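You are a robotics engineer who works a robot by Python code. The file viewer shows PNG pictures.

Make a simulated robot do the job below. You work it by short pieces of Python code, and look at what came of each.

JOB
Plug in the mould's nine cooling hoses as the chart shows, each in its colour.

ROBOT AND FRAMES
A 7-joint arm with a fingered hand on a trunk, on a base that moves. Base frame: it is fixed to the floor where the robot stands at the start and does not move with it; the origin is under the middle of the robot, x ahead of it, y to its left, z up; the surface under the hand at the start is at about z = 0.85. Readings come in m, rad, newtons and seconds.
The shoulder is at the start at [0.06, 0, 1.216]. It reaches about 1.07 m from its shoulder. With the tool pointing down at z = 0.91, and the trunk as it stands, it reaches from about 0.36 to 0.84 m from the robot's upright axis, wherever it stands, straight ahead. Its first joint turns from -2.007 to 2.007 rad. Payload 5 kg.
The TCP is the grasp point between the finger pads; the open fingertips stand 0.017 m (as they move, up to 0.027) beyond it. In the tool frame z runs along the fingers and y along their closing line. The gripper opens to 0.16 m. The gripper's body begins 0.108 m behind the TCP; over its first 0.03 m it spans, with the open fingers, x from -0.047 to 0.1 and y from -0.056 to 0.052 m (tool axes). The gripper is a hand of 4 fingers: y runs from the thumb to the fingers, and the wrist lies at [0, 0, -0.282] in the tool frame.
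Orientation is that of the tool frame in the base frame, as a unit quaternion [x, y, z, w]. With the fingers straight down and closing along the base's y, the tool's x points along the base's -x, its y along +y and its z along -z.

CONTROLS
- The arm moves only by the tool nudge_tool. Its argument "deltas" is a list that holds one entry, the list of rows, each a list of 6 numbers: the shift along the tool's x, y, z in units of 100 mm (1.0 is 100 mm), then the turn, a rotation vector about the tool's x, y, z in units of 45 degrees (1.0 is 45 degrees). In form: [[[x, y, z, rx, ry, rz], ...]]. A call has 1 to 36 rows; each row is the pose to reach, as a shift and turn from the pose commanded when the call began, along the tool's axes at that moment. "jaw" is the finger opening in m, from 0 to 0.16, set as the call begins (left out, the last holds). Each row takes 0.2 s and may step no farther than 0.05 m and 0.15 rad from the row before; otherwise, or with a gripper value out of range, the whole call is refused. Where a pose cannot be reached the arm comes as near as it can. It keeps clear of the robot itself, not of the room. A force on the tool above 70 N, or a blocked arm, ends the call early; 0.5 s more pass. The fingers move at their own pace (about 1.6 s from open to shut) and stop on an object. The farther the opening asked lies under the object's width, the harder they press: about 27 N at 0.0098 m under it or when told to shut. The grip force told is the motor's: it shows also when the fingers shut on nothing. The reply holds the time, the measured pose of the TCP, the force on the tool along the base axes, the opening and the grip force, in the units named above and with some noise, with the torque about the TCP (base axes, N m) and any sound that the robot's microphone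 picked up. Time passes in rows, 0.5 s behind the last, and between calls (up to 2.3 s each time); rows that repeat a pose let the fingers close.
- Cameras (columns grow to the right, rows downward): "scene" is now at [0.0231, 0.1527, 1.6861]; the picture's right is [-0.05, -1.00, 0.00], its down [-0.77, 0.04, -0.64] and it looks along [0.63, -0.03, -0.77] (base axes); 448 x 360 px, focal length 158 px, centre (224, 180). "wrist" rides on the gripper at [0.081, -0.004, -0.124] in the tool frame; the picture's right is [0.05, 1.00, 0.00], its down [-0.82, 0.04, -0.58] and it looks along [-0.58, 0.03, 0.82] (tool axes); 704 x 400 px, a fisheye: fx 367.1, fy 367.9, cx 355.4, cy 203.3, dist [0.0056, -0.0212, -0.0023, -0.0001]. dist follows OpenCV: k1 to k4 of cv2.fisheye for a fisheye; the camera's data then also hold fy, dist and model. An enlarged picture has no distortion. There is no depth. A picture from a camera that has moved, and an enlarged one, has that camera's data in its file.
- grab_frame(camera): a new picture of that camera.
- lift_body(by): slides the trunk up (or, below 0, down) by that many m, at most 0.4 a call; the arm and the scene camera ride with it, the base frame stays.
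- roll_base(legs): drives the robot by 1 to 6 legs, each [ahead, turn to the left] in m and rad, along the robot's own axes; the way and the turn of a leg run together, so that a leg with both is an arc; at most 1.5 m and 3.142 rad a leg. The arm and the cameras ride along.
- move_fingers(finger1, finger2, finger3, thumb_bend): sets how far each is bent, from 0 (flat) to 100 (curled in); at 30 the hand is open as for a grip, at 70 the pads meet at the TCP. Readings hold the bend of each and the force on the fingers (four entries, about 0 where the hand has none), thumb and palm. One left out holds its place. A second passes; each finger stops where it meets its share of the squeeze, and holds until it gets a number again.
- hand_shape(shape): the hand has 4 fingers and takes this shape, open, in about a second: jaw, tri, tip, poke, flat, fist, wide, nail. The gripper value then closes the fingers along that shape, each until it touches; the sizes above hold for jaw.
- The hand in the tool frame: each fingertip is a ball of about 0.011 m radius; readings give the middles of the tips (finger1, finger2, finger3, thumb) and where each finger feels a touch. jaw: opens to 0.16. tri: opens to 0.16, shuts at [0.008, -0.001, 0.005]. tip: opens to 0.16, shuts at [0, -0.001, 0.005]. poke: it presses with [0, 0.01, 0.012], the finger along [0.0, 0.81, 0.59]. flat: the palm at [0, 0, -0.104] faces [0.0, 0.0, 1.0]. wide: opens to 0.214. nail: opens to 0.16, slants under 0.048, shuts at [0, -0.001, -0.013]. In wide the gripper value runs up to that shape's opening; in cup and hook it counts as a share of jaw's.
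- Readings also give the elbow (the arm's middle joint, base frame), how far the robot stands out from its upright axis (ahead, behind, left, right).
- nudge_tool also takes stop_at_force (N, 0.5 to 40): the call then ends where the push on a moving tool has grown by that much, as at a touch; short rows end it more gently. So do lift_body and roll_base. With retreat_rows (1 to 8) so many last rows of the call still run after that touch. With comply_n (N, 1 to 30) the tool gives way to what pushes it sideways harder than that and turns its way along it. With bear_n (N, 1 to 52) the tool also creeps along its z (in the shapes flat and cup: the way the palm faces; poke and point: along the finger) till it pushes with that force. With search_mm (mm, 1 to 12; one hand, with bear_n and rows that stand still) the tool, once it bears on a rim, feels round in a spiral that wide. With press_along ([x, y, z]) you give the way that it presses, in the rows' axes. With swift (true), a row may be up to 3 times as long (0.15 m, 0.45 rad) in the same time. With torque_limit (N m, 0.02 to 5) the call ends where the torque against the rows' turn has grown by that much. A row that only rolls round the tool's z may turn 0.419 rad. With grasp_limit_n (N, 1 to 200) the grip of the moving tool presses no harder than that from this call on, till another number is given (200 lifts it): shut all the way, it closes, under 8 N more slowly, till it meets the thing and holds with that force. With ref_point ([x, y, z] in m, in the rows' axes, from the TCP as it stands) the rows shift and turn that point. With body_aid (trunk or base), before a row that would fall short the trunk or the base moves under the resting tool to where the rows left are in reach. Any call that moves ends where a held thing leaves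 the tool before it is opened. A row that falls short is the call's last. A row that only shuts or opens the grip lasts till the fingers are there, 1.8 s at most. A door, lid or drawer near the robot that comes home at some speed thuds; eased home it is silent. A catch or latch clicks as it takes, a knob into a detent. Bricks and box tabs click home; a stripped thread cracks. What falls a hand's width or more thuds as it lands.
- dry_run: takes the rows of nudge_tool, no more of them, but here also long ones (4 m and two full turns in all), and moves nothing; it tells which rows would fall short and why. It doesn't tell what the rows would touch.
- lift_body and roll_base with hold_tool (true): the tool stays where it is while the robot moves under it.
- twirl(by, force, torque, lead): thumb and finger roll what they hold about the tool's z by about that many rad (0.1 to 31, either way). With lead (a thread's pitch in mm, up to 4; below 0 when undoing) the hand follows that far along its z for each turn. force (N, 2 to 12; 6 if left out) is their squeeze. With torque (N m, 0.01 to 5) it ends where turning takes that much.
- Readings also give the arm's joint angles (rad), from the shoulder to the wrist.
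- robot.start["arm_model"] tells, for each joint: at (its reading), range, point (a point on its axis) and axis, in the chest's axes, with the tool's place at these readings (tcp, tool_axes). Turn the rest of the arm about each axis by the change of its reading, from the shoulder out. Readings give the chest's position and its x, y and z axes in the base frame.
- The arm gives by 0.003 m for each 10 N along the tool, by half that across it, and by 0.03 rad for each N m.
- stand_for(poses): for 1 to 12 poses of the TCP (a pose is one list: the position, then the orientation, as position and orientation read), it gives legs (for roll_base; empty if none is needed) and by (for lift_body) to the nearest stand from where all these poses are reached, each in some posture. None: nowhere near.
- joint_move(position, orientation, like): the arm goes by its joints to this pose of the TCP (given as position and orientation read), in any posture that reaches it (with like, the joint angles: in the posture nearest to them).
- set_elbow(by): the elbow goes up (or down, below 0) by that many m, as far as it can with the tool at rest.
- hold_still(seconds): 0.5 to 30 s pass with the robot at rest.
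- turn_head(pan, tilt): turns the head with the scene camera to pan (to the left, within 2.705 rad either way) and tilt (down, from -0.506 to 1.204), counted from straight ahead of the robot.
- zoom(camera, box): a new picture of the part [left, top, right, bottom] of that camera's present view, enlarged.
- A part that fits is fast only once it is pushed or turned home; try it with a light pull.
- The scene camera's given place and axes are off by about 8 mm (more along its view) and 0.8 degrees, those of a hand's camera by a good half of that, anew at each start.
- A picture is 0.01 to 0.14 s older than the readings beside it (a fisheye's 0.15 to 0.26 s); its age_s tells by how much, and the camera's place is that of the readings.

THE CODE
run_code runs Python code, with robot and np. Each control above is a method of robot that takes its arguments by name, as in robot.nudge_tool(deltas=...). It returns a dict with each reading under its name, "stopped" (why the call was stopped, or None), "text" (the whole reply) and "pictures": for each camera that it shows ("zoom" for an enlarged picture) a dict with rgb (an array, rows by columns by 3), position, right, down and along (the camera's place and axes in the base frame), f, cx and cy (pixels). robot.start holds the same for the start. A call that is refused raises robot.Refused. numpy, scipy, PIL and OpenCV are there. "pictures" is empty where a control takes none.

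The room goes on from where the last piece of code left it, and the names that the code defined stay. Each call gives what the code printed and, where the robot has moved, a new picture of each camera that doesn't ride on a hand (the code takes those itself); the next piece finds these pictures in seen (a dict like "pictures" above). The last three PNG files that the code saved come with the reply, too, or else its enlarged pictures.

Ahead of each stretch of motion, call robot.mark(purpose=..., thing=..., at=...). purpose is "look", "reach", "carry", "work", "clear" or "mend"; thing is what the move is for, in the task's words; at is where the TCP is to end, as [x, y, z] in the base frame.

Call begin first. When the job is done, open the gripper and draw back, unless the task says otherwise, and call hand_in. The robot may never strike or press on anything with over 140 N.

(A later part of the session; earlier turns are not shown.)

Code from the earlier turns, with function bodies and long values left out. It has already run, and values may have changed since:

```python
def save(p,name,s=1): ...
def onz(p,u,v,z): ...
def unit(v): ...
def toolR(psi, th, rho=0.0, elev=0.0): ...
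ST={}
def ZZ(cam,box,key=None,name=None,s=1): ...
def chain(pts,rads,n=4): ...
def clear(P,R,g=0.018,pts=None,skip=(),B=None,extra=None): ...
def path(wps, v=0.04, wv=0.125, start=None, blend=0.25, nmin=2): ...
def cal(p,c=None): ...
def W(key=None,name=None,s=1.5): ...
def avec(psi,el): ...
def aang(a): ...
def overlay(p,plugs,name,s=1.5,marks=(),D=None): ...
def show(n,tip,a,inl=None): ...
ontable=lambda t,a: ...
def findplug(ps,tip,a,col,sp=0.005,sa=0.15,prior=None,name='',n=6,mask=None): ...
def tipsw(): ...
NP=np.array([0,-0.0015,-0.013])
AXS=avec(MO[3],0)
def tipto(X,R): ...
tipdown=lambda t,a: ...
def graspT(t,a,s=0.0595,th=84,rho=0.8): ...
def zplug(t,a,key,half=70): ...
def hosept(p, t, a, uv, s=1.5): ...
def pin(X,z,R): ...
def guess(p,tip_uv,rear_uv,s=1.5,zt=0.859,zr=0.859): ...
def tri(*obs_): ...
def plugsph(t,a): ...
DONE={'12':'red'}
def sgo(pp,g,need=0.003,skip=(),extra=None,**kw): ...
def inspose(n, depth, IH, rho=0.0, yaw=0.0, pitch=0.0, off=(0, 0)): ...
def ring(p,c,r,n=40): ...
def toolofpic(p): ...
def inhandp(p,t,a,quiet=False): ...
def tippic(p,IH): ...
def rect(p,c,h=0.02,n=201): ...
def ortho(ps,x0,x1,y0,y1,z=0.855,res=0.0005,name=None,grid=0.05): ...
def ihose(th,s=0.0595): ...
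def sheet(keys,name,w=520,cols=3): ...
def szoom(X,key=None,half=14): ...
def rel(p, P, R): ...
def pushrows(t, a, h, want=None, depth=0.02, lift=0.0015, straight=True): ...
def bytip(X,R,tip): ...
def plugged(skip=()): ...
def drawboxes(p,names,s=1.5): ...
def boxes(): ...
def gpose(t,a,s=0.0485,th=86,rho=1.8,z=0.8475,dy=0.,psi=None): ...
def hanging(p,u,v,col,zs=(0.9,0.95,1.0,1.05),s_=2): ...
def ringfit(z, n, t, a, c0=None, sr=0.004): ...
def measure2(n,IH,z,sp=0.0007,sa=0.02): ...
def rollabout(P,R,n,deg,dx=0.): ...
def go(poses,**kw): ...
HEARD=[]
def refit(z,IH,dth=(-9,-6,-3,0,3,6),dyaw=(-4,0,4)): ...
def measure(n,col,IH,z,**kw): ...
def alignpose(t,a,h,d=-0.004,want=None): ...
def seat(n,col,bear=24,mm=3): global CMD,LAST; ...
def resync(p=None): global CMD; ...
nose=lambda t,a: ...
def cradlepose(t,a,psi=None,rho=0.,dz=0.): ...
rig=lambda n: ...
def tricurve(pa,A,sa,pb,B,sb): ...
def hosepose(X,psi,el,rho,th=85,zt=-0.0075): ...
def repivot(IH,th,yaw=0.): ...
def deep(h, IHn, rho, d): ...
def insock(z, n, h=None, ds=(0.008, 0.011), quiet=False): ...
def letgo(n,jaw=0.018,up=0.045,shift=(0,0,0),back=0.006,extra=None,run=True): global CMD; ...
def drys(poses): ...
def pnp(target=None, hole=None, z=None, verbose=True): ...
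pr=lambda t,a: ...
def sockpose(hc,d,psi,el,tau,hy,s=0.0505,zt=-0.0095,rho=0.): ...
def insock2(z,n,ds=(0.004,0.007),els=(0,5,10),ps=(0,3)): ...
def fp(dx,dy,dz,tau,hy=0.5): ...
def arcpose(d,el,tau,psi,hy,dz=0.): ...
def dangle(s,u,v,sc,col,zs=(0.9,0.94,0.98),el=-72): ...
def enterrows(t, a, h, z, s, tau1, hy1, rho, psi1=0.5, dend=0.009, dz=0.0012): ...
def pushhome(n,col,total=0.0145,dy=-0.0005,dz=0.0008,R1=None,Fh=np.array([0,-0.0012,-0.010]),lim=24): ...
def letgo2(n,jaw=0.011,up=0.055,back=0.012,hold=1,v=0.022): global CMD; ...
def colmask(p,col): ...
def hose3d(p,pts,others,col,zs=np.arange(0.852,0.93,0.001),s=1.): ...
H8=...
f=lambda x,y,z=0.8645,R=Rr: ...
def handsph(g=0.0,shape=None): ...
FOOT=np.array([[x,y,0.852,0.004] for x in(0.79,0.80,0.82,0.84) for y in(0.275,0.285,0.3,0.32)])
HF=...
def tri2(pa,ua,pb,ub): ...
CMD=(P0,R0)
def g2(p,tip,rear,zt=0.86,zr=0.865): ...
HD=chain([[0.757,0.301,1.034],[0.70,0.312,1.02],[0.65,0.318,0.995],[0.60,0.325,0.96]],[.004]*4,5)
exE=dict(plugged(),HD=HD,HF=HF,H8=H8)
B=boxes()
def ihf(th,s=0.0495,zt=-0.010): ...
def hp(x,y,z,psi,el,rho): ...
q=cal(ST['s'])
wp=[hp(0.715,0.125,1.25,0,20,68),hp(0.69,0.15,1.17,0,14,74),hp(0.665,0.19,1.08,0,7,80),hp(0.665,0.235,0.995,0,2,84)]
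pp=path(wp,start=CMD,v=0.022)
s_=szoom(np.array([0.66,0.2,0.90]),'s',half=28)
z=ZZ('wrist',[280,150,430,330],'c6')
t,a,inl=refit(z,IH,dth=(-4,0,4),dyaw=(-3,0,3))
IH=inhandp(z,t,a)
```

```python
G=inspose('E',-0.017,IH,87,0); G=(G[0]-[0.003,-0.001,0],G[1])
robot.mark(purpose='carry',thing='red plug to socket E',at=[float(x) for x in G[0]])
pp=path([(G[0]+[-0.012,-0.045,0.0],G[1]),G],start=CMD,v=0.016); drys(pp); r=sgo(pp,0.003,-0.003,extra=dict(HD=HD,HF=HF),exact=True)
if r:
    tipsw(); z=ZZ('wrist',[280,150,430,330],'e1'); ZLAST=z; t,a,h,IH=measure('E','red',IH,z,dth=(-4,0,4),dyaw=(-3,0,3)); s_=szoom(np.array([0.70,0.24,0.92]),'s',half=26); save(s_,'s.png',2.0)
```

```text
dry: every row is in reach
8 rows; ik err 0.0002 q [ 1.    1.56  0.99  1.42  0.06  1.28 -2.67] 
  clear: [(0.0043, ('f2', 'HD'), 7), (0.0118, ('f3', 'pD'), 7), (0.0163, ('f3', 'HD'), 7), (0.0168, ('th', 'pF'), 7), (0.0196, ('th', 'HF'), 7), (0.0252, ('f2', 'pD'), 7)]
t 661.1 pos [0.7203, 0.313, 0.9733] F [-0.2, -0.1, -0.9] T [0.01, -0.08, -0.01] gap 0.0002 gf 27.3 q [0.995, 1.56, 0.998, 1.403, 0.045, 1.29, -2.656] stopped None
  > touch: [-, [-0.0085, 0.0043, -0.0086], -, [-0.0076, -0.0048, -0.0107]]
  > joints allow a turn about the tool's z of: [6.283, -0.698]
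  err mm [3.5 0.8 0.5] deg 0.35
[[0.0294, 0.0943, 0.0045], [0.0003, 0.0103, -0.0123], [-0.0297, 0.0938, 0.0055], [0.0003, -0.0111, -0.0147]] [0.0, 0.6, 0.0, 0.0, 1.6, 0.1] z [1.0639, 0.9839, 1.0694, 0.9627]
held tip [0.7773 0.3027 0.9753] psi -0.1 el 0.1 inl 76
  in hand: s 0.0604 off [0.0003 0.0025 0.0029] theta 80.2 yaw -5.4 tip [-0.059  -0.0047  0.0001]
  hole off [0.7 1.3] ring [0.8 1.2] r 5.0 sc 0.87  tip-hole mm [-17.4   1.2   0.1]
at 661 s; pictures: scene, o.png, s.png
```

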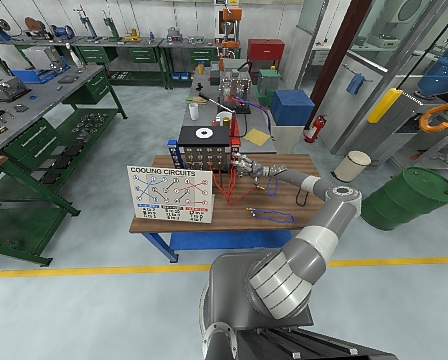

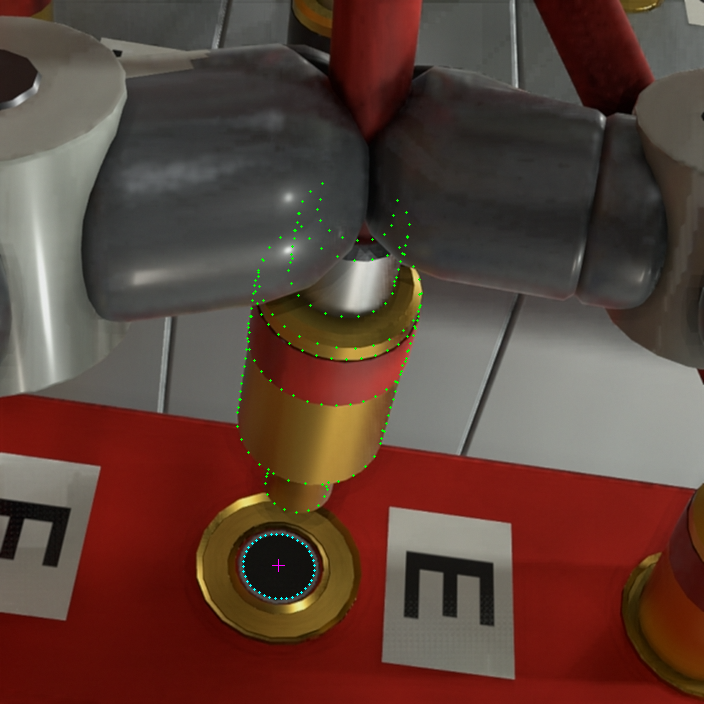

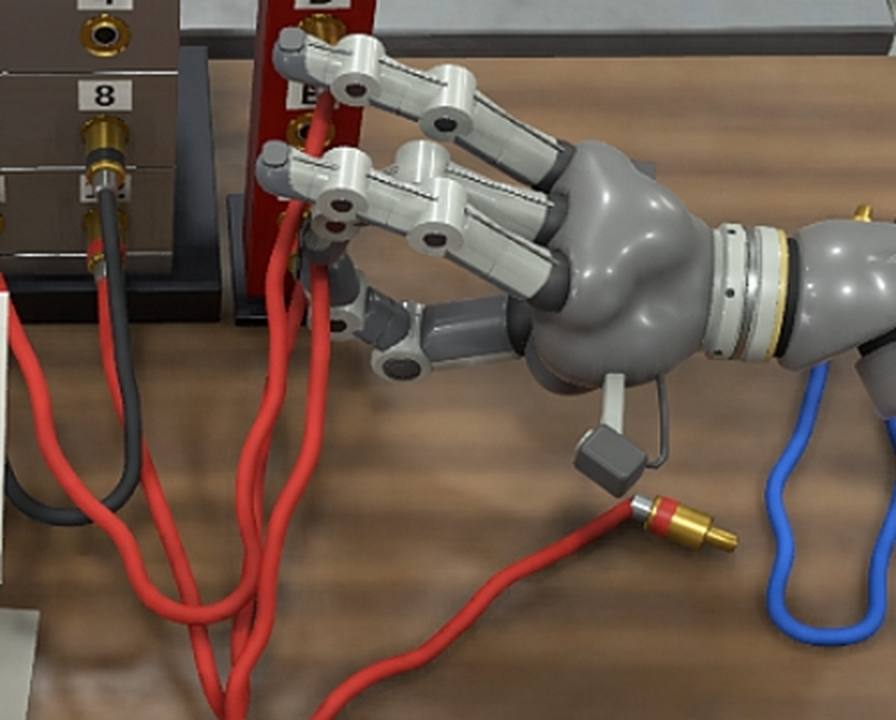

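```python
pp=[alignpose(t,a,h,d=d_) for d_ in(-0.012,-0.006,-0.002,0.0015,0.0045,0.0075,0.0095)]
robot.mark(purpose='work',thing='push red plug into socket E',at=[float(x) for x in pp[-1][0]+AXS*0.005])
r=sgo(pp,0.003,0.001,exact=True,stop_at_force=13)
if r: tipsw(); z=ZZ('wrist',[280,150,430,330],'e2'); t,a,h=insock2(z,'E',els=(-4,0,4),ps=(-4,0,4))
```

```text
7 rows; ik err 0.0001 q [ 0.94  1.58  1.    1.31  0.04  1.33 -2.65] 
  clear: [(0.0062, ('th', 'pF'), 5), (0.0076, ('f3', 'pD'), 6), (0.0091, ('f2', 'pD'), 6), (0.0211, ('f3', 'postR'), 6), (0.0216, ('f3', 'top'), 6), (0.0281, ('f1', 'pD'), 6)]
t 663.0 pos [0.7453, 0.3118, 0.9731] F [-3.9, -0.9, -1.1] T [0.03, -0.03, -0.06] gap 0.0002 gf 27.4 q [0.935, 1.581, 1.004, 1.292, 0.026, 1.342, -2.644] stopped None
  > touch: [-, [-0.0081, 0.0053, -0.0089], -, [-0.0083, -0.0053, -0.0116]]
  > joints allow a turn about the tool's z of: [6.283, -0.698]
  err mm [1.5 0.8 0.3] deg 0.50
[[0.0294, 0.0943, 0.0045], [0.0003, 0.0103, -0.0123], [-0.0297, 0.0938, 0.0055], [0.0003, -0.0111, -0.0147]] [0.1, 1.0, 0.1, 0.0, 2.7, 0.1] z [1.0636, 0.9837, 1.0693, 0.9625]
  hole off [2.6 0.4]
  depth 6.8 psi 0.1 el 0.4 inl 77
  depth 7.0 psi 3.2 el 0.7 inl 57
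  depth 4.0 psi 5.7 el 1.2 inl 42
  in hand: s 0.0596 off [0.0002 0.0025 0.0025] theta 80.2 yaw -5.2 tip [-0.0583 -0.0044 -0.0004]
at 663 s; pictures: scene, o.png
```

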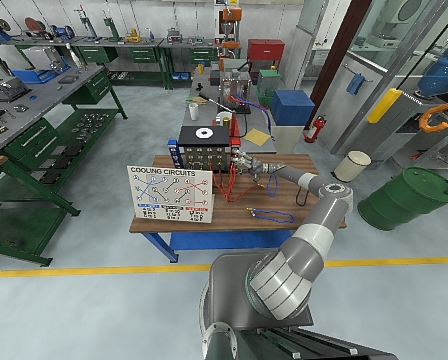

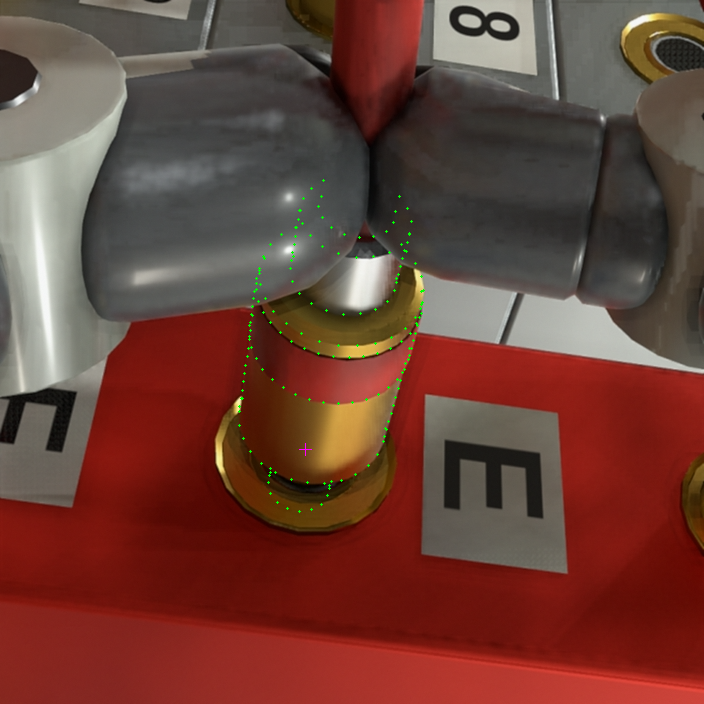

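```python
robot.mark(purpose='work',thing='push red plug into socket E',at=[float(x) for x in CMD[0]+AXS*0.006])
ok=pushhome('E','red',total=0.014,dy=0.0003,dz=0.0,lim=24); print(ok,HEARD[-2:])
z=ZZ('wrist',[280,150,430,330],'e3'); t,a,h=insock2(z,'E',ds=(0.010,0.0135),els=(-3,3),ps=(-3,3))
```

```text
t 664.4 pos [0.7521, 0.3116, 0.9739] F [-24.6, -1.3, -1.3] T [0.01, 0.0, -0.28] gap 0.0002 gf 27.2 q [0.911, 1.59, 1.005, 1.248, 0.021, 1.361, -2.637] stopped None
  > touch: [-, [-0.0056, 0.0047, -0.0102], -, [-0.0075, -0.0044, -0.0113]]
  > joints allow a turn about the tool's z of: [6.283, -0.698]
  > heard: snap
  err mm [-5.7  0.3  1.1] deg 0.64
[[0.0294, 0.0943, 0.0045], [0.0003, 0.0103, -0.0123], [-0.0297, 0.0938, 0.0055], [0.0003, -0.0111, -0.0147]] [0.0, 4.9, 0.1, 0.0, 8.1, 0.0] z [1.0647, 0.9845, 1.07, 0.9633]
True [(586.3, 'heard: snap'), (664.4, 'heard: snap')]
  hole off [0.6 1.6]
  depth 14.6 psi -0.4 el 0.1 inl 73
  depth 14.6 psi -0.4 el 0.1 inl 72
  depth 12.8 psi -1.8 el -0.2 inl 39
  in hand: s 0.0585 off [0.0001 0.0026 0.0022] theta 80.6 yaw -5.2 tip [-0.0574 -0.0043 -0.0013]
at 664 s; pictures: scene, o.png
```

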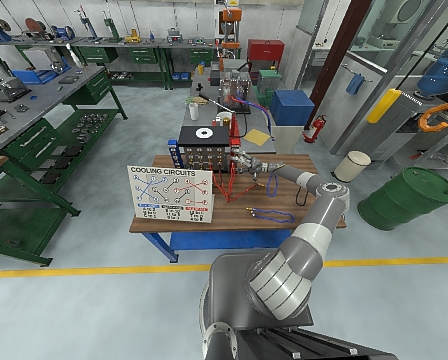

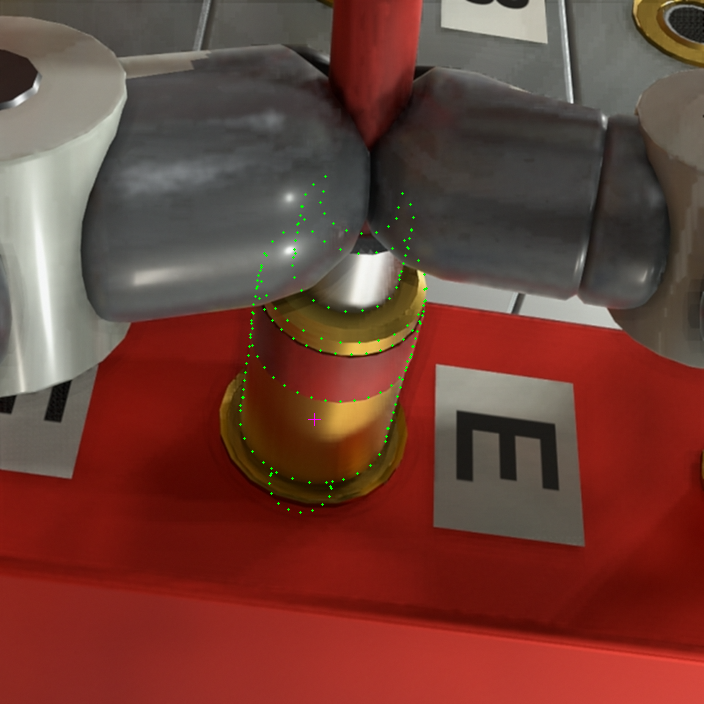

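```python
n0=len(HEARD); r=letgo2('E',jaw=0.012,up=0.07,back=0.008); print(HEARD[n0:],DONE)
s_=szoom(np.array([0.65,0.22,0.90]),'s',half=28); save(s_,'s.png',2.0)
```

```text
t 667.6 pos [0.7316, 0.2417, 0.9752] F [0.8, 0.6, 0.0] T [-0.01, 0.0, 0.01] gap 0.0125 gf 0.1 q [1.007, 1.574, 0.981, 1.232, -0.059, 1.496, -2.681] stopped None
  > joints allow a turn about the tool's z of: [6.283, -0.698]
  err mm [ 3.1 -0.5  0.4] deg 0.32
[[0.0311, 0.1218, -0.0129], [-0.0002, 0.0174, -0.0119], [-0.0297, 0.1239, -0.0138], [0.0, -0.0187, -0.0138]] [0.0, 0.0, 0.0, 0.1, 0.1, 0.0] z [1.0935, 0.9929, 1.1019, 0.9571]
[] {'12': 'red', 'F': 'red', '9': 'blue', '11': 'black', '8': 'black', '10': 'black', '5': 'black', '7': 'red', 'D': 'red', 'E': 'red'}
at 668 s; pictures: scene, s.png
```

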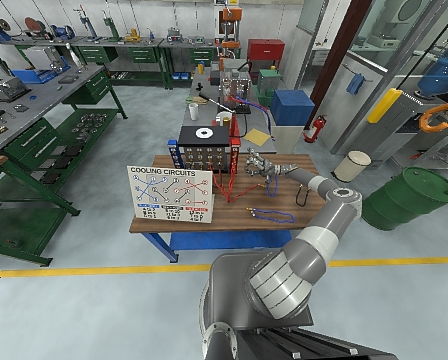

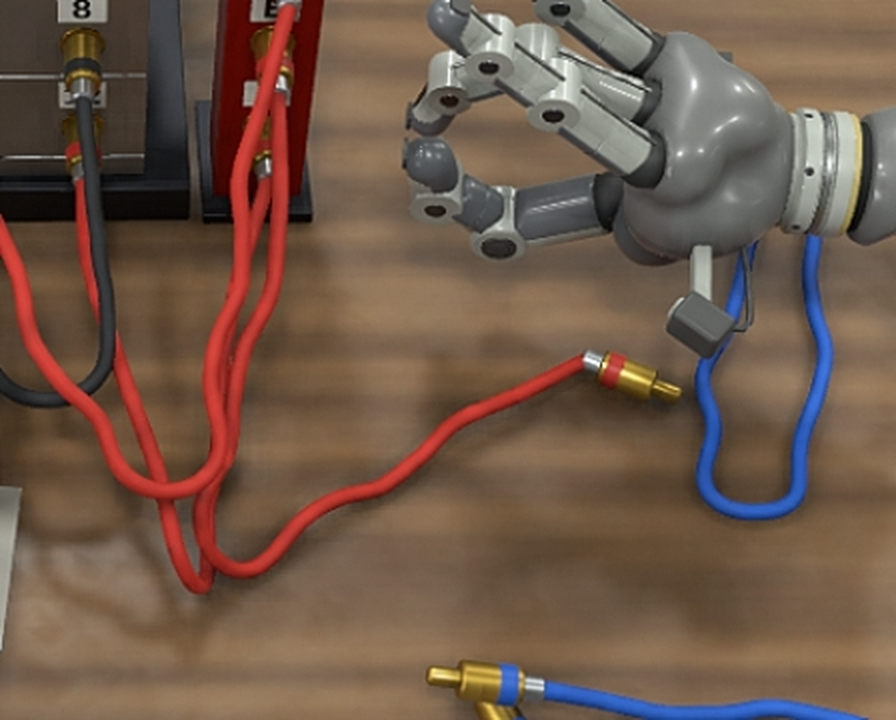

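```python
q=cal(ST['s']); t,a=guess(ST['s'],(681,394),(583,360),2); zs=szoom(t-a*0.03,'sz',half=8); t,a=findplug([zs],t,a,'red',prior=ontable,name='R3b'); R3b=(t,a); J=t-a*0.052
Hb=onz(q,500/2,402/2,0.862); hd=unit((J-Hb)*[1,1,0]); psi=np.degrees(aang(hd)[0]); print(J,Hb,psi)
HE=chain([[0.757,0.301,0.974],[0.69,0.305,0.965],[0.63,0.325,0.93],[0.56,0.34,0.89]],[.004]*4,5)
X=J-hd*0.014; G=gpose(J,hd,0.014,85,1.4,0.8465); pre=(G[0]+[0,0,0.035],G[1])
robot.mark(purpose='reach',thing='free end of the red hose from E',at=[float(x) for x in G[0]])
pp=path([(np.array([0.70,0.17,0.99]),toolR(-15,82,50)),(G[0]+[0.002,0,0.10],toolR(psi+10,85,10)),pre],start=CMD,v=0.035,wv=0.14)
drys(pp); r=sgo(pp,0.018,0.006,extra=dict(HD=HD,HE=HE,HF=HF),exact=True,jaw=0.02)
if r:
    zp=zplug(t,a,'f1z',85); t,a=findplug([zp],t,a,'red',prior=ontable,name='R3b',sp=0.003); R3b=(t,a); overlay(zp,[R3b],'o.png',0.9); W('f1','w.png',1.5)
```

```text
len 0.05140884939284656
R3b tip [0.6547 0.0957 0.8592] psi -118.5 el 0.2 inl (82, 642)
[0.6795 0.1414 0.8591] [0.6512 0.1884 0.862 ] -58.949402967433784
dry: every row is in reach
15 rows; ik err 0.0001 q [ 0.09  0.76 -0.09  1.76 -0.15  0.64 -0.85] 
  clear: [(0.0285, ('f1', 'pD'), 9), (0.0297, ('f1', 'HD'), 9), (0.0307, ('f1', 'pE'), 11), (0.0318, ('f1', 'HE'), 11), (0.0328, ('th', 'table'), 14), (0.0343, ('f2', 'table'), 14)]
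t 671.0 pos [0.6782, 0.1525, 0.8833] F [-0.1, 0.4, -0.1] T [0.0, 0.01, 0.02] gap 0.018 gf 0.0 q [0.091, 0.77, -0.086, 1.742, -0.155, 0.648, -0.86] stopped None
  > joints allow a turn about the tool's z of: [5.061, -2.618]
  err mm [ 3.8 -0.8  1.8] deg 0.32
R3b tip [0.6801 0.0954 0.859 ] psi -83.7 el -0.1 inl (11, -63)
at 671 s; pictures: scene, o.png, w.png
```

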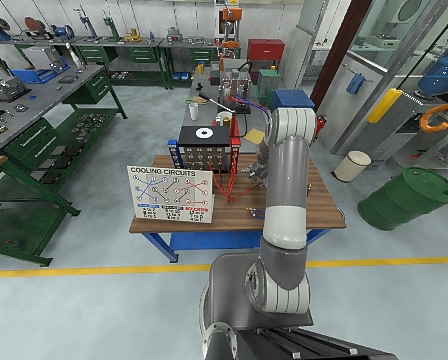

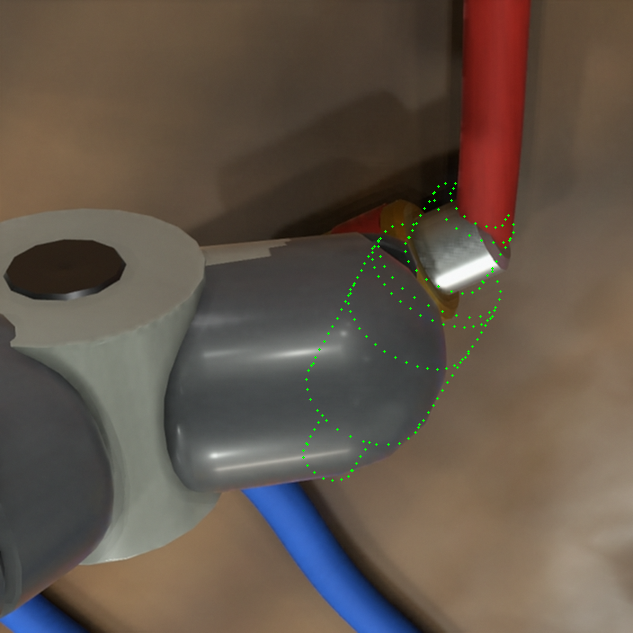

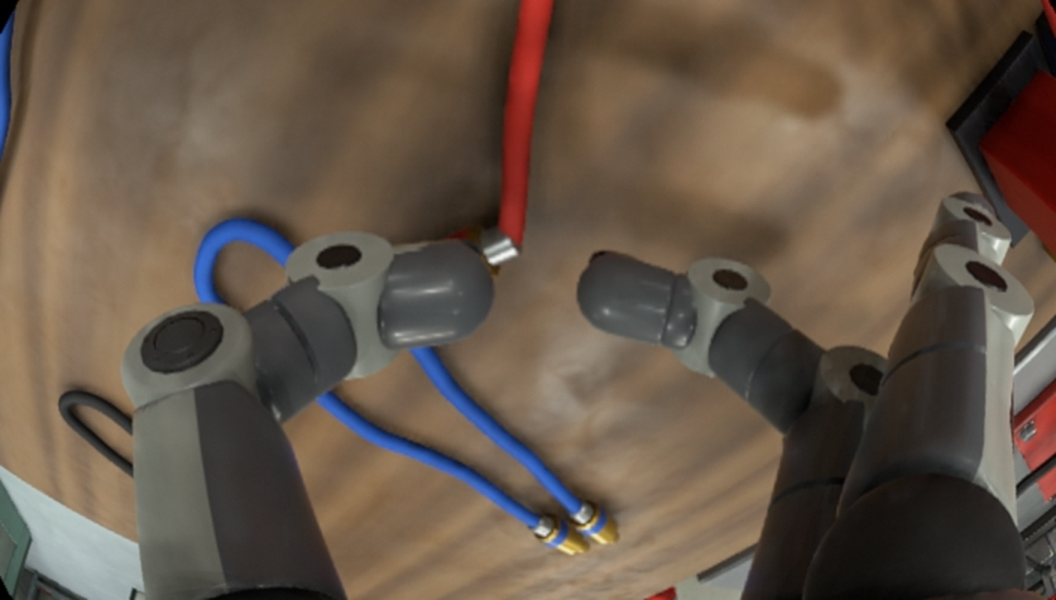

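```python
w=ST['f1']; q=cal(w); J=onz(q,508/1.5,246/1.5,0.8585); print(J); Xs=hose3d(w,[(514,200),(518,150),(524,90)],[ST['s'],ST['sz']],'red',zs=np.arange(0.856,0.875,0.0005),s=1.5)
Hb=onz(q,518/1.5,150/1.5,0.861); hd=unit((J-Hb)*[1,1,0]); psi=np.degrees(aang(hd)[0]); print(psi)
G=rel(w,*gpose(J,hd,0.0145,85,1.4,0.8465,dy=0.0015)); G[0][2]=0.8468
robot.mark(purpose='reach',thing='free end of the red hose from E',at=[float(x) for x in G[0]])
r=go(path([G],start=CMD,v=0.014),exact=True,stop_at_force=9,quiet=True); print(r['stopped'],r['position'],r['force'])
if not r['stopped']:
    r=go([G]*3,exact=True,jaw=0.0); tipsw(); ZZ('wrist',[260,140,430,330],'f2','z.png')
```

```text
[0.6779 0.1414 0.8585]
(514, 200) [0.6706 0.1559 0.858 ] score 4.0 [0.857, 0.858]
(518, 150) [0.6627 0.17   0.858 ] score 4.0 [0.858, 0.857]
(524, 90) [0.6538 0.1861 0.8595] score 4.0 [0.859, 0.859]
-61.73378178507223
None [0.674, 0.1537, 0.8495] [0.2, 0.1, 2.7]
t 673.9 pos [0.6738, 0.1538, 0.8504] F [0.4, -0.3, 3.9] T [0.01, 0.0, -0.01] gap 0.0036 gf 24.0 q [0.082, 0.831, -0.093, 1.74, -0.127, 0.585, -0.803] stopped None
  > mean force: [-0.26, -0.4, 3.99]
  > touch: [-, [0.0057, 0.0057, -0.0012], -, [0.007, -0.0081, -0.0006]]
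  > joints allow a turn about the tool's z of: [4.887, -2.793]
  err mm [ 3.5 -0.1  3.6] deg 0.51
[[0.0302, 0.1207, -0.0102], [-0.0002, 0.0135, -0.0111], [-0.0297, 0.1239, -0.0138], [0.0005, -0.0155, -0.013]] [0.1, 1.8, 0.0, 0.0, 2.3, 0.1] z [0.8606, 0.8618, 0.8696, 0.863]
at 674 s; pictures: scene, z.png
```

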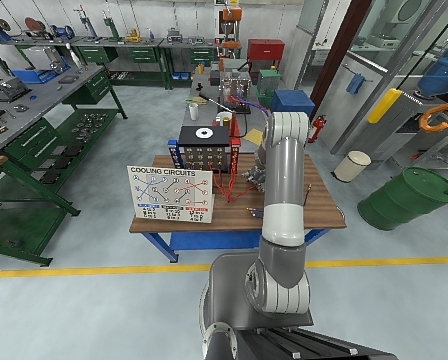

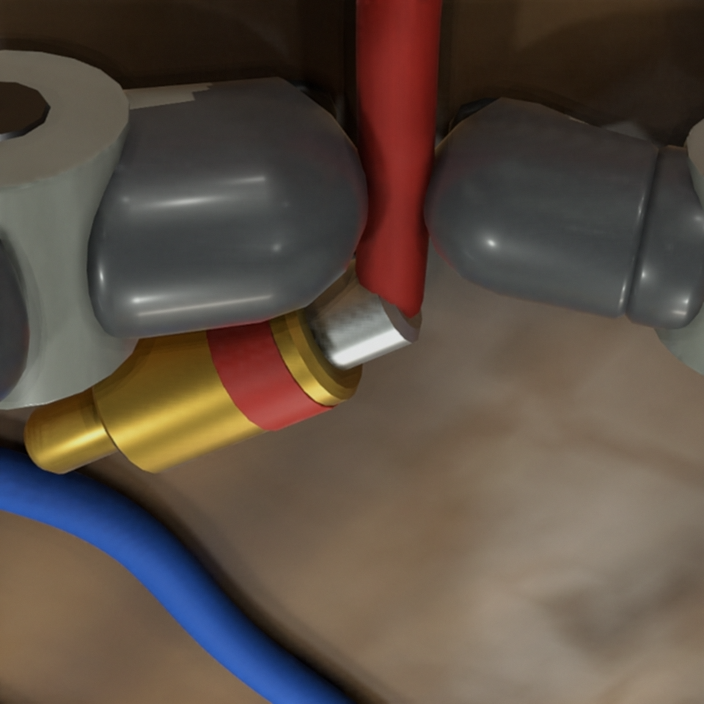

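```python
def relay(fwd=0.022,glide=0.044,z0=0.8905,zf=0.8525,psi=None,v=0.016,rho=7,side=(0,0,0)):
    P0,R0=CMD; psi=np.degrees(np.arctan2(-R0[1,0],-R0[0,0])) if psi is None else psi; fw=avec(np.radians(psi),0); Rn=toolR(psi,85,rho)
    Pa=np.r_[(P0+fw*fwd+np.array(side))[:2],z0]
    wp=[(np.r_[P0[:2],z0]+fw*fwd*0.3+[0,0,0.002],Rn),(Pa+[0,0,0.011],Rn),(Pa,Rn),(Pa-fw*glide*0.55-[0,0,0.008],Rn),(Pa-fw*glide*0.86-[0,0,0.022],Rn),(np.r_[(Pa-fw*glide)[:2],zf],Rn)]
    return path(wp,start=CMD,v=v,blend=0.1)
pp=relay(); robot.mark(purpose='reach',thing='lay the red plug in line to grip it at the ferrule',at=[float(x) for x in pp[-1][0]])
r=sgo(pp,0.003,0.003,skip=('table',),extra=dict(HE=HE,HF=HF,foot=FOOT),exact=True)
if r:
    tipsw(); z=ZZ('wrist',[280,150,430,340],'f3'); t,a,inl=refit(z,ihose(80,0.066),dyaw=(-16,-8,0,8,16)); show('held',t,a,inl); IH=inhandp(z,t,a); overlay(z,[(t,a)],'o.png',1)
```

```text
11 rows; ik err 0.0002 q [ 0.13  0.77 -0.03  1.88 -0.04  0.4  -0.79] 
  clear: [(0.0551, ('f1', 'foot'), 10), (0.0601, ('f1', 'pF'), 8), (0.0626, ('cam', 'HE'), 10), (0.0639, ('f1', 'HF'), 8), (0.0647, ('f1', 'postR'), 9), (0.0671, ('f1', 'HE'), 9)]
t 676.6 pos [0.6647, 0.1733, 0.8532] F [-0.3, -1.4, 1.2] T [0.14, -0.13, -0.03] gap 0.0015 gf 24.4 q [0.131, 0.777, -0.028, 1.866, -0.023, 0.403, -0.805] stopped None
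  > touch: [[0.0311, 0.0944, 0.0134], -, -, -]
  > joints allow a turn about the tool's z of: [4.887, -2.967]
  err mm [4.8 0.  0.7] deg 0.38
[[0.0297, 0.0951, 0.0038], [-0.0002, 0.0114, -0.0121], [-0.0301, 0.1061, -0.0006], [-0.0002, -0.0138, -0.0138]] [1.6, 0.1, 0.1, 0.0, 0.1, 0.1] z [0.859, 0.8666, 0.8697, 0.8651]
held tip [0.6971 0.1189 0.8595] psi -54.8 el -6.8 inl 72
  in hand: s 0.0671 off [-0.0001 -0.0004 -0.0001] theta 77.6 yaw 5.9 tip [-0.0653  0.005   0.0012]
at 677 s; pictures: scene, o.png
```

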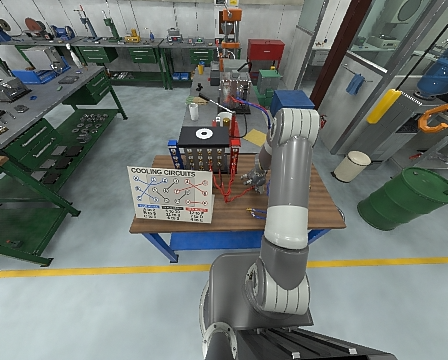

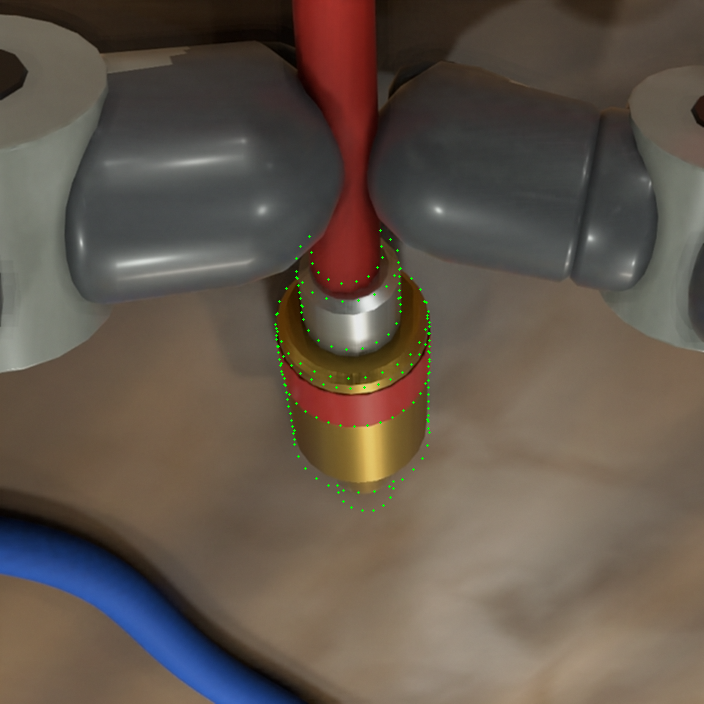

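```python
P0,R0=CMD; Rn=toolR(-58,85,1.4); fw=avec(np.radians(-59),0); Pn=P0+R0@NP+fw*0.009-Rn@NP; Pn[2]=0.8465
robot.mark(purpose='reach',thing='ferrule of the red plug',at=[float(x) for x in Pn])
r=go([(P0,R0),((P0+Pn)/2,Rn),(Pn,Rn)],exact=True,jaw=0.0125); tipsw()
z=ZZ('wrist',[280,150,430,330],'f4'); t,a=findplug([z],t*[1,1,0]+[0,0,0.859],unit(a*[1,1,0]),'red',name='R3b',sp=0.004); IH=inhandp(z,t,a); overlay(z,[(t,a)],'o.png',0.9)
```

```text
t 678.2 pos [0.666, 0.166, 0.8475] F [-0.4, -0.1, 3.2] T [-0.04, 0.05, 0.0] gap 0.0138 gf 0.1 q [0.07, 0.824, -0.086, 1.777, -0.113, 0.543, -0.838] stopped None
  > touch: [-, [0.0051, 0.0099, -0.0018], -, [0.0028, -0.0175, -0.002]]
  > joints allow a turn about the tool's z of: [4.887, -2.793]
  err mm [2.5 0.9 1. ] deg 0.16
[[0.03, 0.1238, -0.0153], [-0.0007, 0.017, -0.012], [-0.0304, 0.124, -0.0142], [0.0, -0.0187, -0.0144]] [0.0, 0.4, 0.0, 0.1, 2.9, 0.0] z [0.8633, 0.86, 0.8676, 0.8614]
R3b tip [0.7021 0.1105 0.8593] psi -57.3 el 0.2 inl (121, 419)
  in hand: s 0.0674 off [0.0003 0.0034 0.0031] theta 85.2 yaw 0.6 tip [-0.0669  0.0026 -0.0043]
at 678 s; pictures: scene, o.png
```

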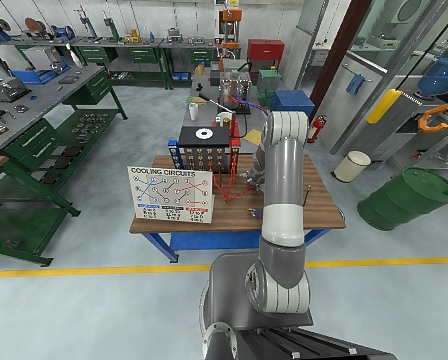

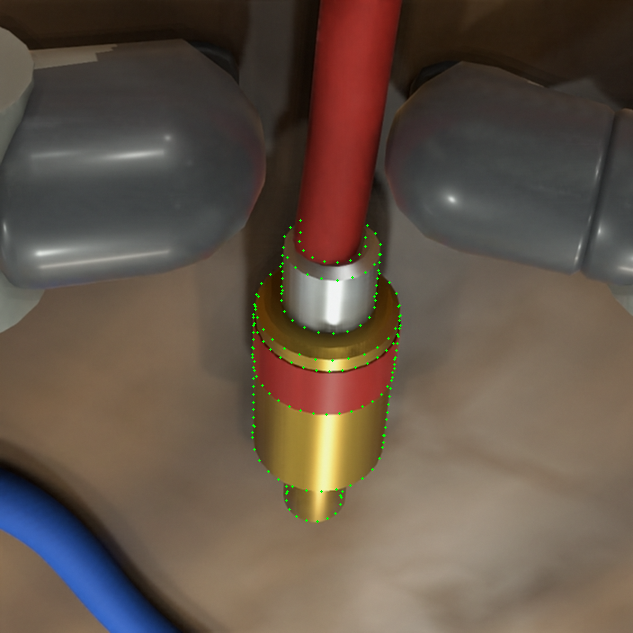

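```python
G=rel(z,*gpose(t,a,0.0582,85,1.4,0.8465,dy=0.0005)); G[0][2]=0.8468; print(G[0]-CMD[0])
r=go([((CMD[0]+G[0])/2+[0,0,0.001],G[1]),G],exact=True,jaw=0.018); tipsw()
z=ZZ('wrist',[280,150,430,330],'f5'); t,a=findplug([z],t,a,'red',name='R3b',sp=0.003); IH=inhandp(z,t,a); overlay(z,[(t,a)],'o.png',0.9)
```

```text
[ 0.0083 -0.0056  0.0003]
t 679.0 pos [0.6746, 0.1608, 0.849] F [1.1, 0.6, 2.8] T [0.03, 0.04, -0.04] gap 0.0183 gf 0.0 q [0.08, 0.838, -0.082, 1.742, -0.127, 0.569, -0.86] stopped None
  > touch: [-, [0.0052, 0.0116, -0.0018], -, [0.0065, -0.0156, -0.0019]]
  > joints allow a turn about the tool's z of: [5.061, -2.793]
  err mm [2.8 1.3 2.2] deg 0.36
[[0.03, 0.1238, -0.0153], [0.0003, 0.0192, -0.0111], [-0.0304, 0.124, -0.0142], [0.0006, -0.0219, -0.0141]] [0.0, 0.5, 0.0, 0.1, 2.4, 0.1] z [0.8644, 0.8605, 0.8686, 0.8625]
R3b tip [0.7095 0.1148 0.8583] psi -57.3 el 0.2 inl (118, 475)
  in hand: s 0.0590 off [0.0003 0.0061 0.0035] theta 85.2 yaw -0.3 tip [-0.0585  0.0042 -0.0046]
at 679 s; pictures: scene, o.png
```

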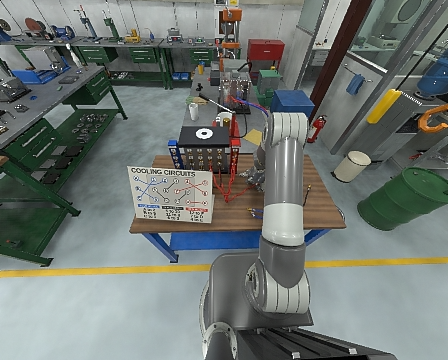

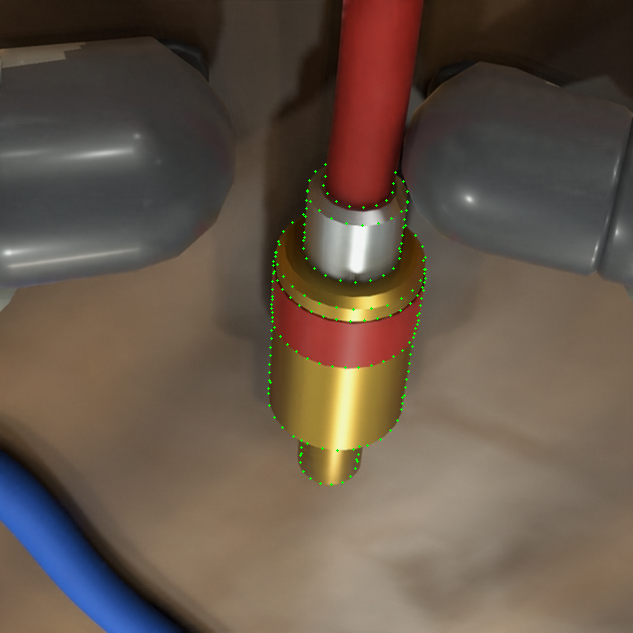

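```python
P0,R0=CMD; Pn=P0+unit(a*[1,1,0])*0.001+[0,0,-0.0005]
r=go([(Pn,R0)]*4,exact=True,jaw=0.0,quiet=True); tipsw()
robot.mark(purpose='carry',thing='red plug to socket 4',at=[0.745,0.396,1.022])
r=go(path([(Pn+[-0.004,0.006,0.045],R0)],start=CMD,v=0.014),exact=True); tipsw()
def held(IH0,dth=(-12,-6,0,6),dyaw=(-4,0,4),key='h'):
    z=ZZ('wrist',[280,150,430,330],key); res=[refit(z,(IH0[0]+np.array([0,0,dz]),IH0[1]),dth=dth,dyaw=dyaw) for dz in(0,0.002)]; res.sort(key=lambda o:-o[2]); t,a,inl=res[0]; show('held',t,a,inl); ih=inhandp(z,t,a); overlay(z,[(t,a)],'o.png',0.9); return z,t,a,ih
z,t,a,IH=held(ihf(82,0.060))
```

```text
[[0.0303, 0.1226, -0.0141], [-0.0001, 0.0106, -0.0124], [-0.0306, 0.1227, -0.0133], [0.0002, -0.0155, -0.015]] [0.0, 1.3, 0.0, 0.0, 4.0, 0.1] z [0.8629, 0.8613, 0.8674, 0.8633]
t 681.8 pos [0.672, 0.1639, 0.892] F [0.7, -0.2, -0.7] T [-0.04, 0.01, -0.02] gap 0.0008 gf 12.4 q [0.07, 0.745, -0.087, 1.775, -0.15, 0.635, -0.871] stopped None
  > joints allow a turn about the tool's z of: [5.061, -2.618]
  err mm [ 3.6 -0.8  0.7] deg 0.19
[[0.0298, 0.0949, 0.0052], [0.0001, 0.01, -0.0124], [-0.0302, 0.094, 0.0051], [0.0001, -0.0144, -0.0139]] [0.1, 0.2, 0.0, 0.0, 0.3, 0.1] z [0.8866, 0.9046, 0.8918, 0.9055]
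held tip [0.7001 0.1153 0.8971] psi -57.2 el -3.6 inl 96
  in hand: s 0.0588 off [ 0.0005 -0.0001  0.0032] theta 81.4 yaw -0.3 tip [-0.0576 -0.0019 -0.0009]
at 682 s; pictures: scene, o.png
```

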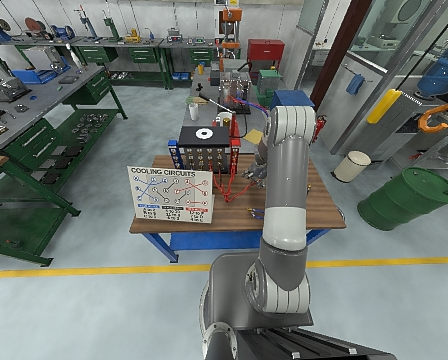

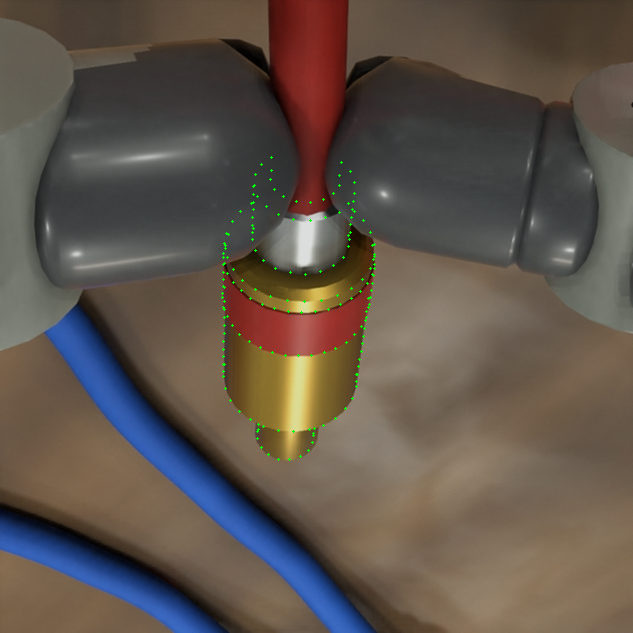

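```python
G=inspose('4',-0.018,IH,0,0,0); G=(G[0]-[0.003,0,0],G[1]); print(clear(*inspose('4',0.0135,IH,0,0,0),0.003,extra=plugged())[:3])
robot.mark(purpose='carry',thing='red plug to socket 4',at=[float(x) for x in G[0]])
pp=path([(np.array([0.665,0.19,1.0]),toolR(-40,84,2)),(np.array([0.68,0.27,1.085]),toolR(-15,82,0)),(np.array([0.695,0.37,1.075]),toolR(-3,81,0)),(G[0]+[-0.012,0,0.006],G[1]),G],start=CMD,v=0.026,wv=0.12)
drys(pp); r=sgo(pp,0.003,0.004,extra=dict(HD=HD,HE=HE,H8=H8),exact=True)
if r:
    tipsw(); z=ZZ('wrist',[280,150,430,330],'h1'); ZLAST=z; t,a,h,IH=measure('4','red',IH,z,dth=(-6,0,6,12,18),dyaw=(-4,0,4)); s_=szoom(np.array([0.68,0.34,0.97]),'s',half=26); save(s_,'s.png',2.0)
```

```text
[(-0.0007, 'f3', 'top'), (0.005, 'f3', 'mould'), (0.0248, 'th', 'top')]
dry: every row is in reach
17 rows; ik err 0.0002 q [-0.11  0.6   0.17  1.62 -0.44  0.92 -1.43] 
  clear: [(-0.0037, ('f3', 'pD'), 6), (-0.0003, ('f3', 'HD'), 6), (-0.0002, ('f1', 'HD'), 5), (0.0184, ('f1', 'HE'), 3), (0.03, ('f1', 'pE'), 3), (0.0331, ('f3', 'top'), 16)]
NOT RUN
at 682 s; pictures: scene
```

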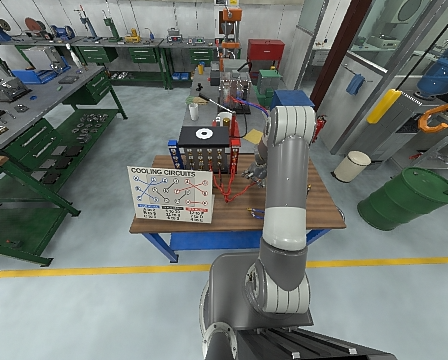

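```python
pp=path([(np.array([0.66,0.17,1.01]),toolR(-42,84,2)),(np.array([0.668,0.20,1.085]),toolR(-22,82,0)),(np.array([0.68,0.29,1.095]),toolR(-8,81,0)),(np.array([0.695,0.375,1.07]),toolR(-2,81,0)),(G[0]+[-0.012,0,0.006],G[1]),G],start=CMD,v=0.028,wv=0.12)
drys(pp); r=sgo(pp,0.003,0.004,extra=dict(HD=HD,HE=HE,H8=H8),exact=True)
if r:
    tipsw(); z=ZZ('wrist',[280,150,430,330],'h1'); ZLAST=z; t,a,h,IH=measure('4','red',IH,z,dth=(-6,0,6,12,18),dyaw=(-4,0,4)); s_=szoom(np.array([0.68,0.34,0.97]),'s',half=26); save(s_,'s.png',2.0)
```

```text
dry: every row is in reach
18 rows; ik err 0.0002 q [-0.11  0.6   0.18  1.62 -0.44  0.92 -1.43] 
  clear: [(0.027, ('f1', 'HD'), 5), (0.0331, ('f3', 'top'), 17), (0.0342, ('th', 'HD'), 17), (0.0353, ('f3', 'pD'), 7), (0.0356, ('f1', 'HE'), 3), (0.0358, ('cam', 'chart'), 16)]
t 685.9 pos [0.7191, 0.3994, 1.0248] F [-0.3, 0.4, 0.2] T [0.0, -0.02, 0.01] gap 0.0 gf 27.4 q [-0.124, 0.606, 0.161, 1.611, -0.426, 0.925, -1.443] stopped None
  > touch: [-, [-0.0068, 0.0039, -0.0103], -, [-0.0066, -0.0066, -0.0101]]
  > joints allow a turn about the tool's z of: [6.109, -1.92]
  err mm [2.  1.8 0.2] deg 0.16
[[0.0304, 0.094, 0.005], [-0.0002, 0.0088, -0.012], [-0.0302, 0.094, 0.0051], [0.0008, -0.0142, -0.0131]] [0.0, 2.3, 0.0, 0.1, 2.9, 0.1] z [1.015, 1.0367, 1.0241, 1.0377]
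held tip [0.7773 0.4028 1.0337] psi 6.4 el -0.7 inl 67
  in hand: s 0.0602 off [ 0.0005 -0.0013  0.0037] theta 80.5 yaw 6.1 tip [-0.0586  0.0036  0.0005]
  hole off [0.8 1.4] ring [0.8 1.2] r 5.0 sc 0.83  tip-hole mm [-17.6   6.3  -1.8]
at 686 s; pictures: scene, o.png, s.png
```

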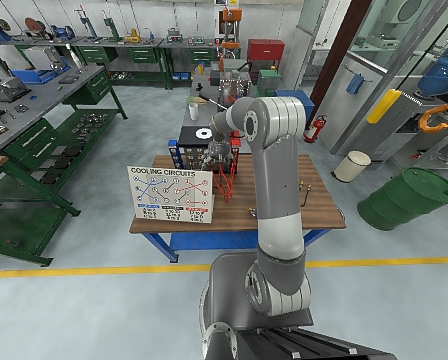

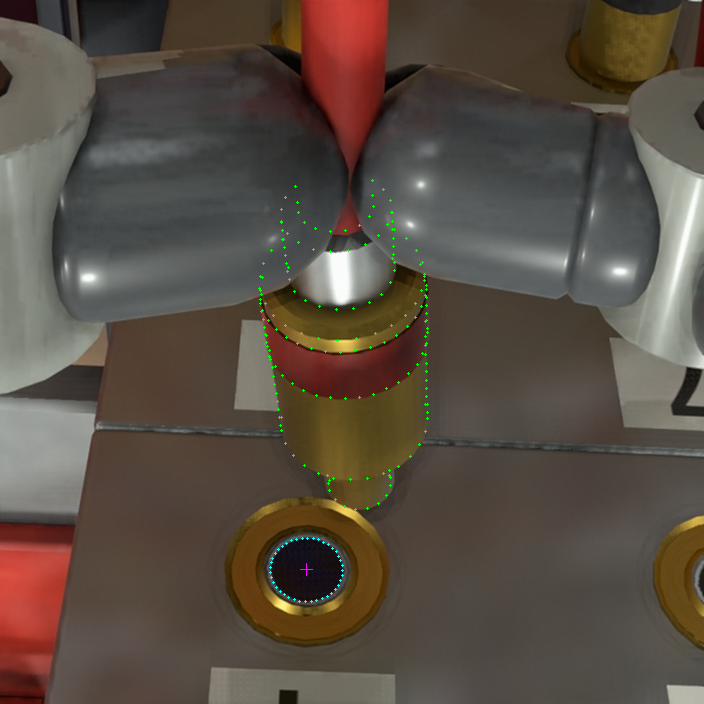

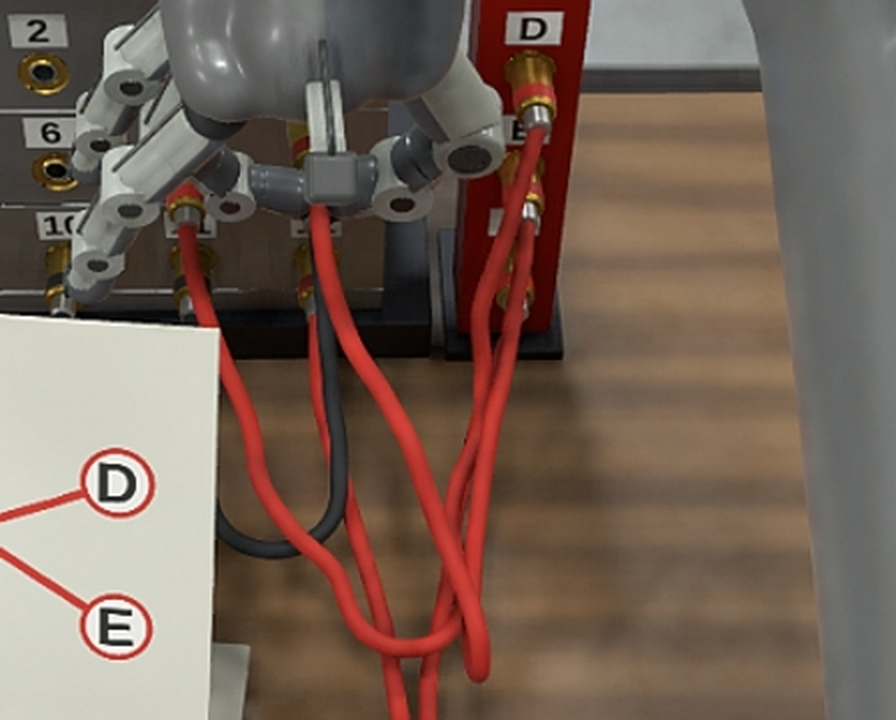

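```python
pp=enterrows(t,a,h,z,0.061,14,0.5,0,psi1=1.0,dz=0.0)
robot.mark(purpose='work',thing='push red plug into socket 4',at=[float(x) for x in pp[-1][0]+AXS*0.006])
r=sgo(pp,0.003,0.002,exact=True,stop_at_force=13)
if r: tipsw(); z=ZZ('wrist',[280,150,430,330],'h2'); t,a,h=insock2(z,'4',els=(-4,0,4),ps=(0,4))
```

```text
6 rows; ik err 0.0001 q [-0.13  0.61  0.14  1.61 -0.43  0.81 -1.39] 
  clear: [(0.0104, ('f3', 'top'), 5), (0.0131, ('f3', 'mould'), 5), (0.0314, ('th', 'pD'), 4), (0.036, ('th', 'top'), 5), (0.0392, ('f2', 'top'), 5), (0.0397, ('palm', 'top'), 4)]
t 687.8 pos [0.7443, 0.3955, 1.0267] F [-4.2, -0.7, -1.2] T [0.04, -0.04, -0.04] gap 0.0 gf 14.5 q [-0.129, 0.607, 0.147, 1.62, -0.428, 0.801, -1.386] stopped None
  > touch: [-, [-0.0067, 0.0033, -0.0088], -, [-0.006, -0.0076, -0.0101]]
  > joints allow a turn about the tool's z of: [5.76, -1.92]
  err mm [ 0.1 -1.6  0.8] deg 0.34
[[0.0304, 0.094, 0.005], [-0.0002, 0.0088, -0.012], [-0.0301, 0.0955, 0.0042], [0.0008, -0.0142, -0.0131]] [0.0, 1.1, 0.0, 0.1, 6.8, 0.0] z [1.0147, 1.0384, 1.0303, 1.0392]
  hole off [-0.8  1.6]
  depth 4.6 psi 0.7 el 0.1 inl 70
  depth 4.6 psi 0.7 el 0.1 inl 70
  depth 4.5 psi 0.7 el 0.1 inl 69
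  in hand: s 0.0592 off [ 0.0006 -0.0006  0.0025] theta 76.1 yaw 0.3 tip [-0.0569 -0.0018  0.0038]
at 688 s; pictures: scene, o.png
```

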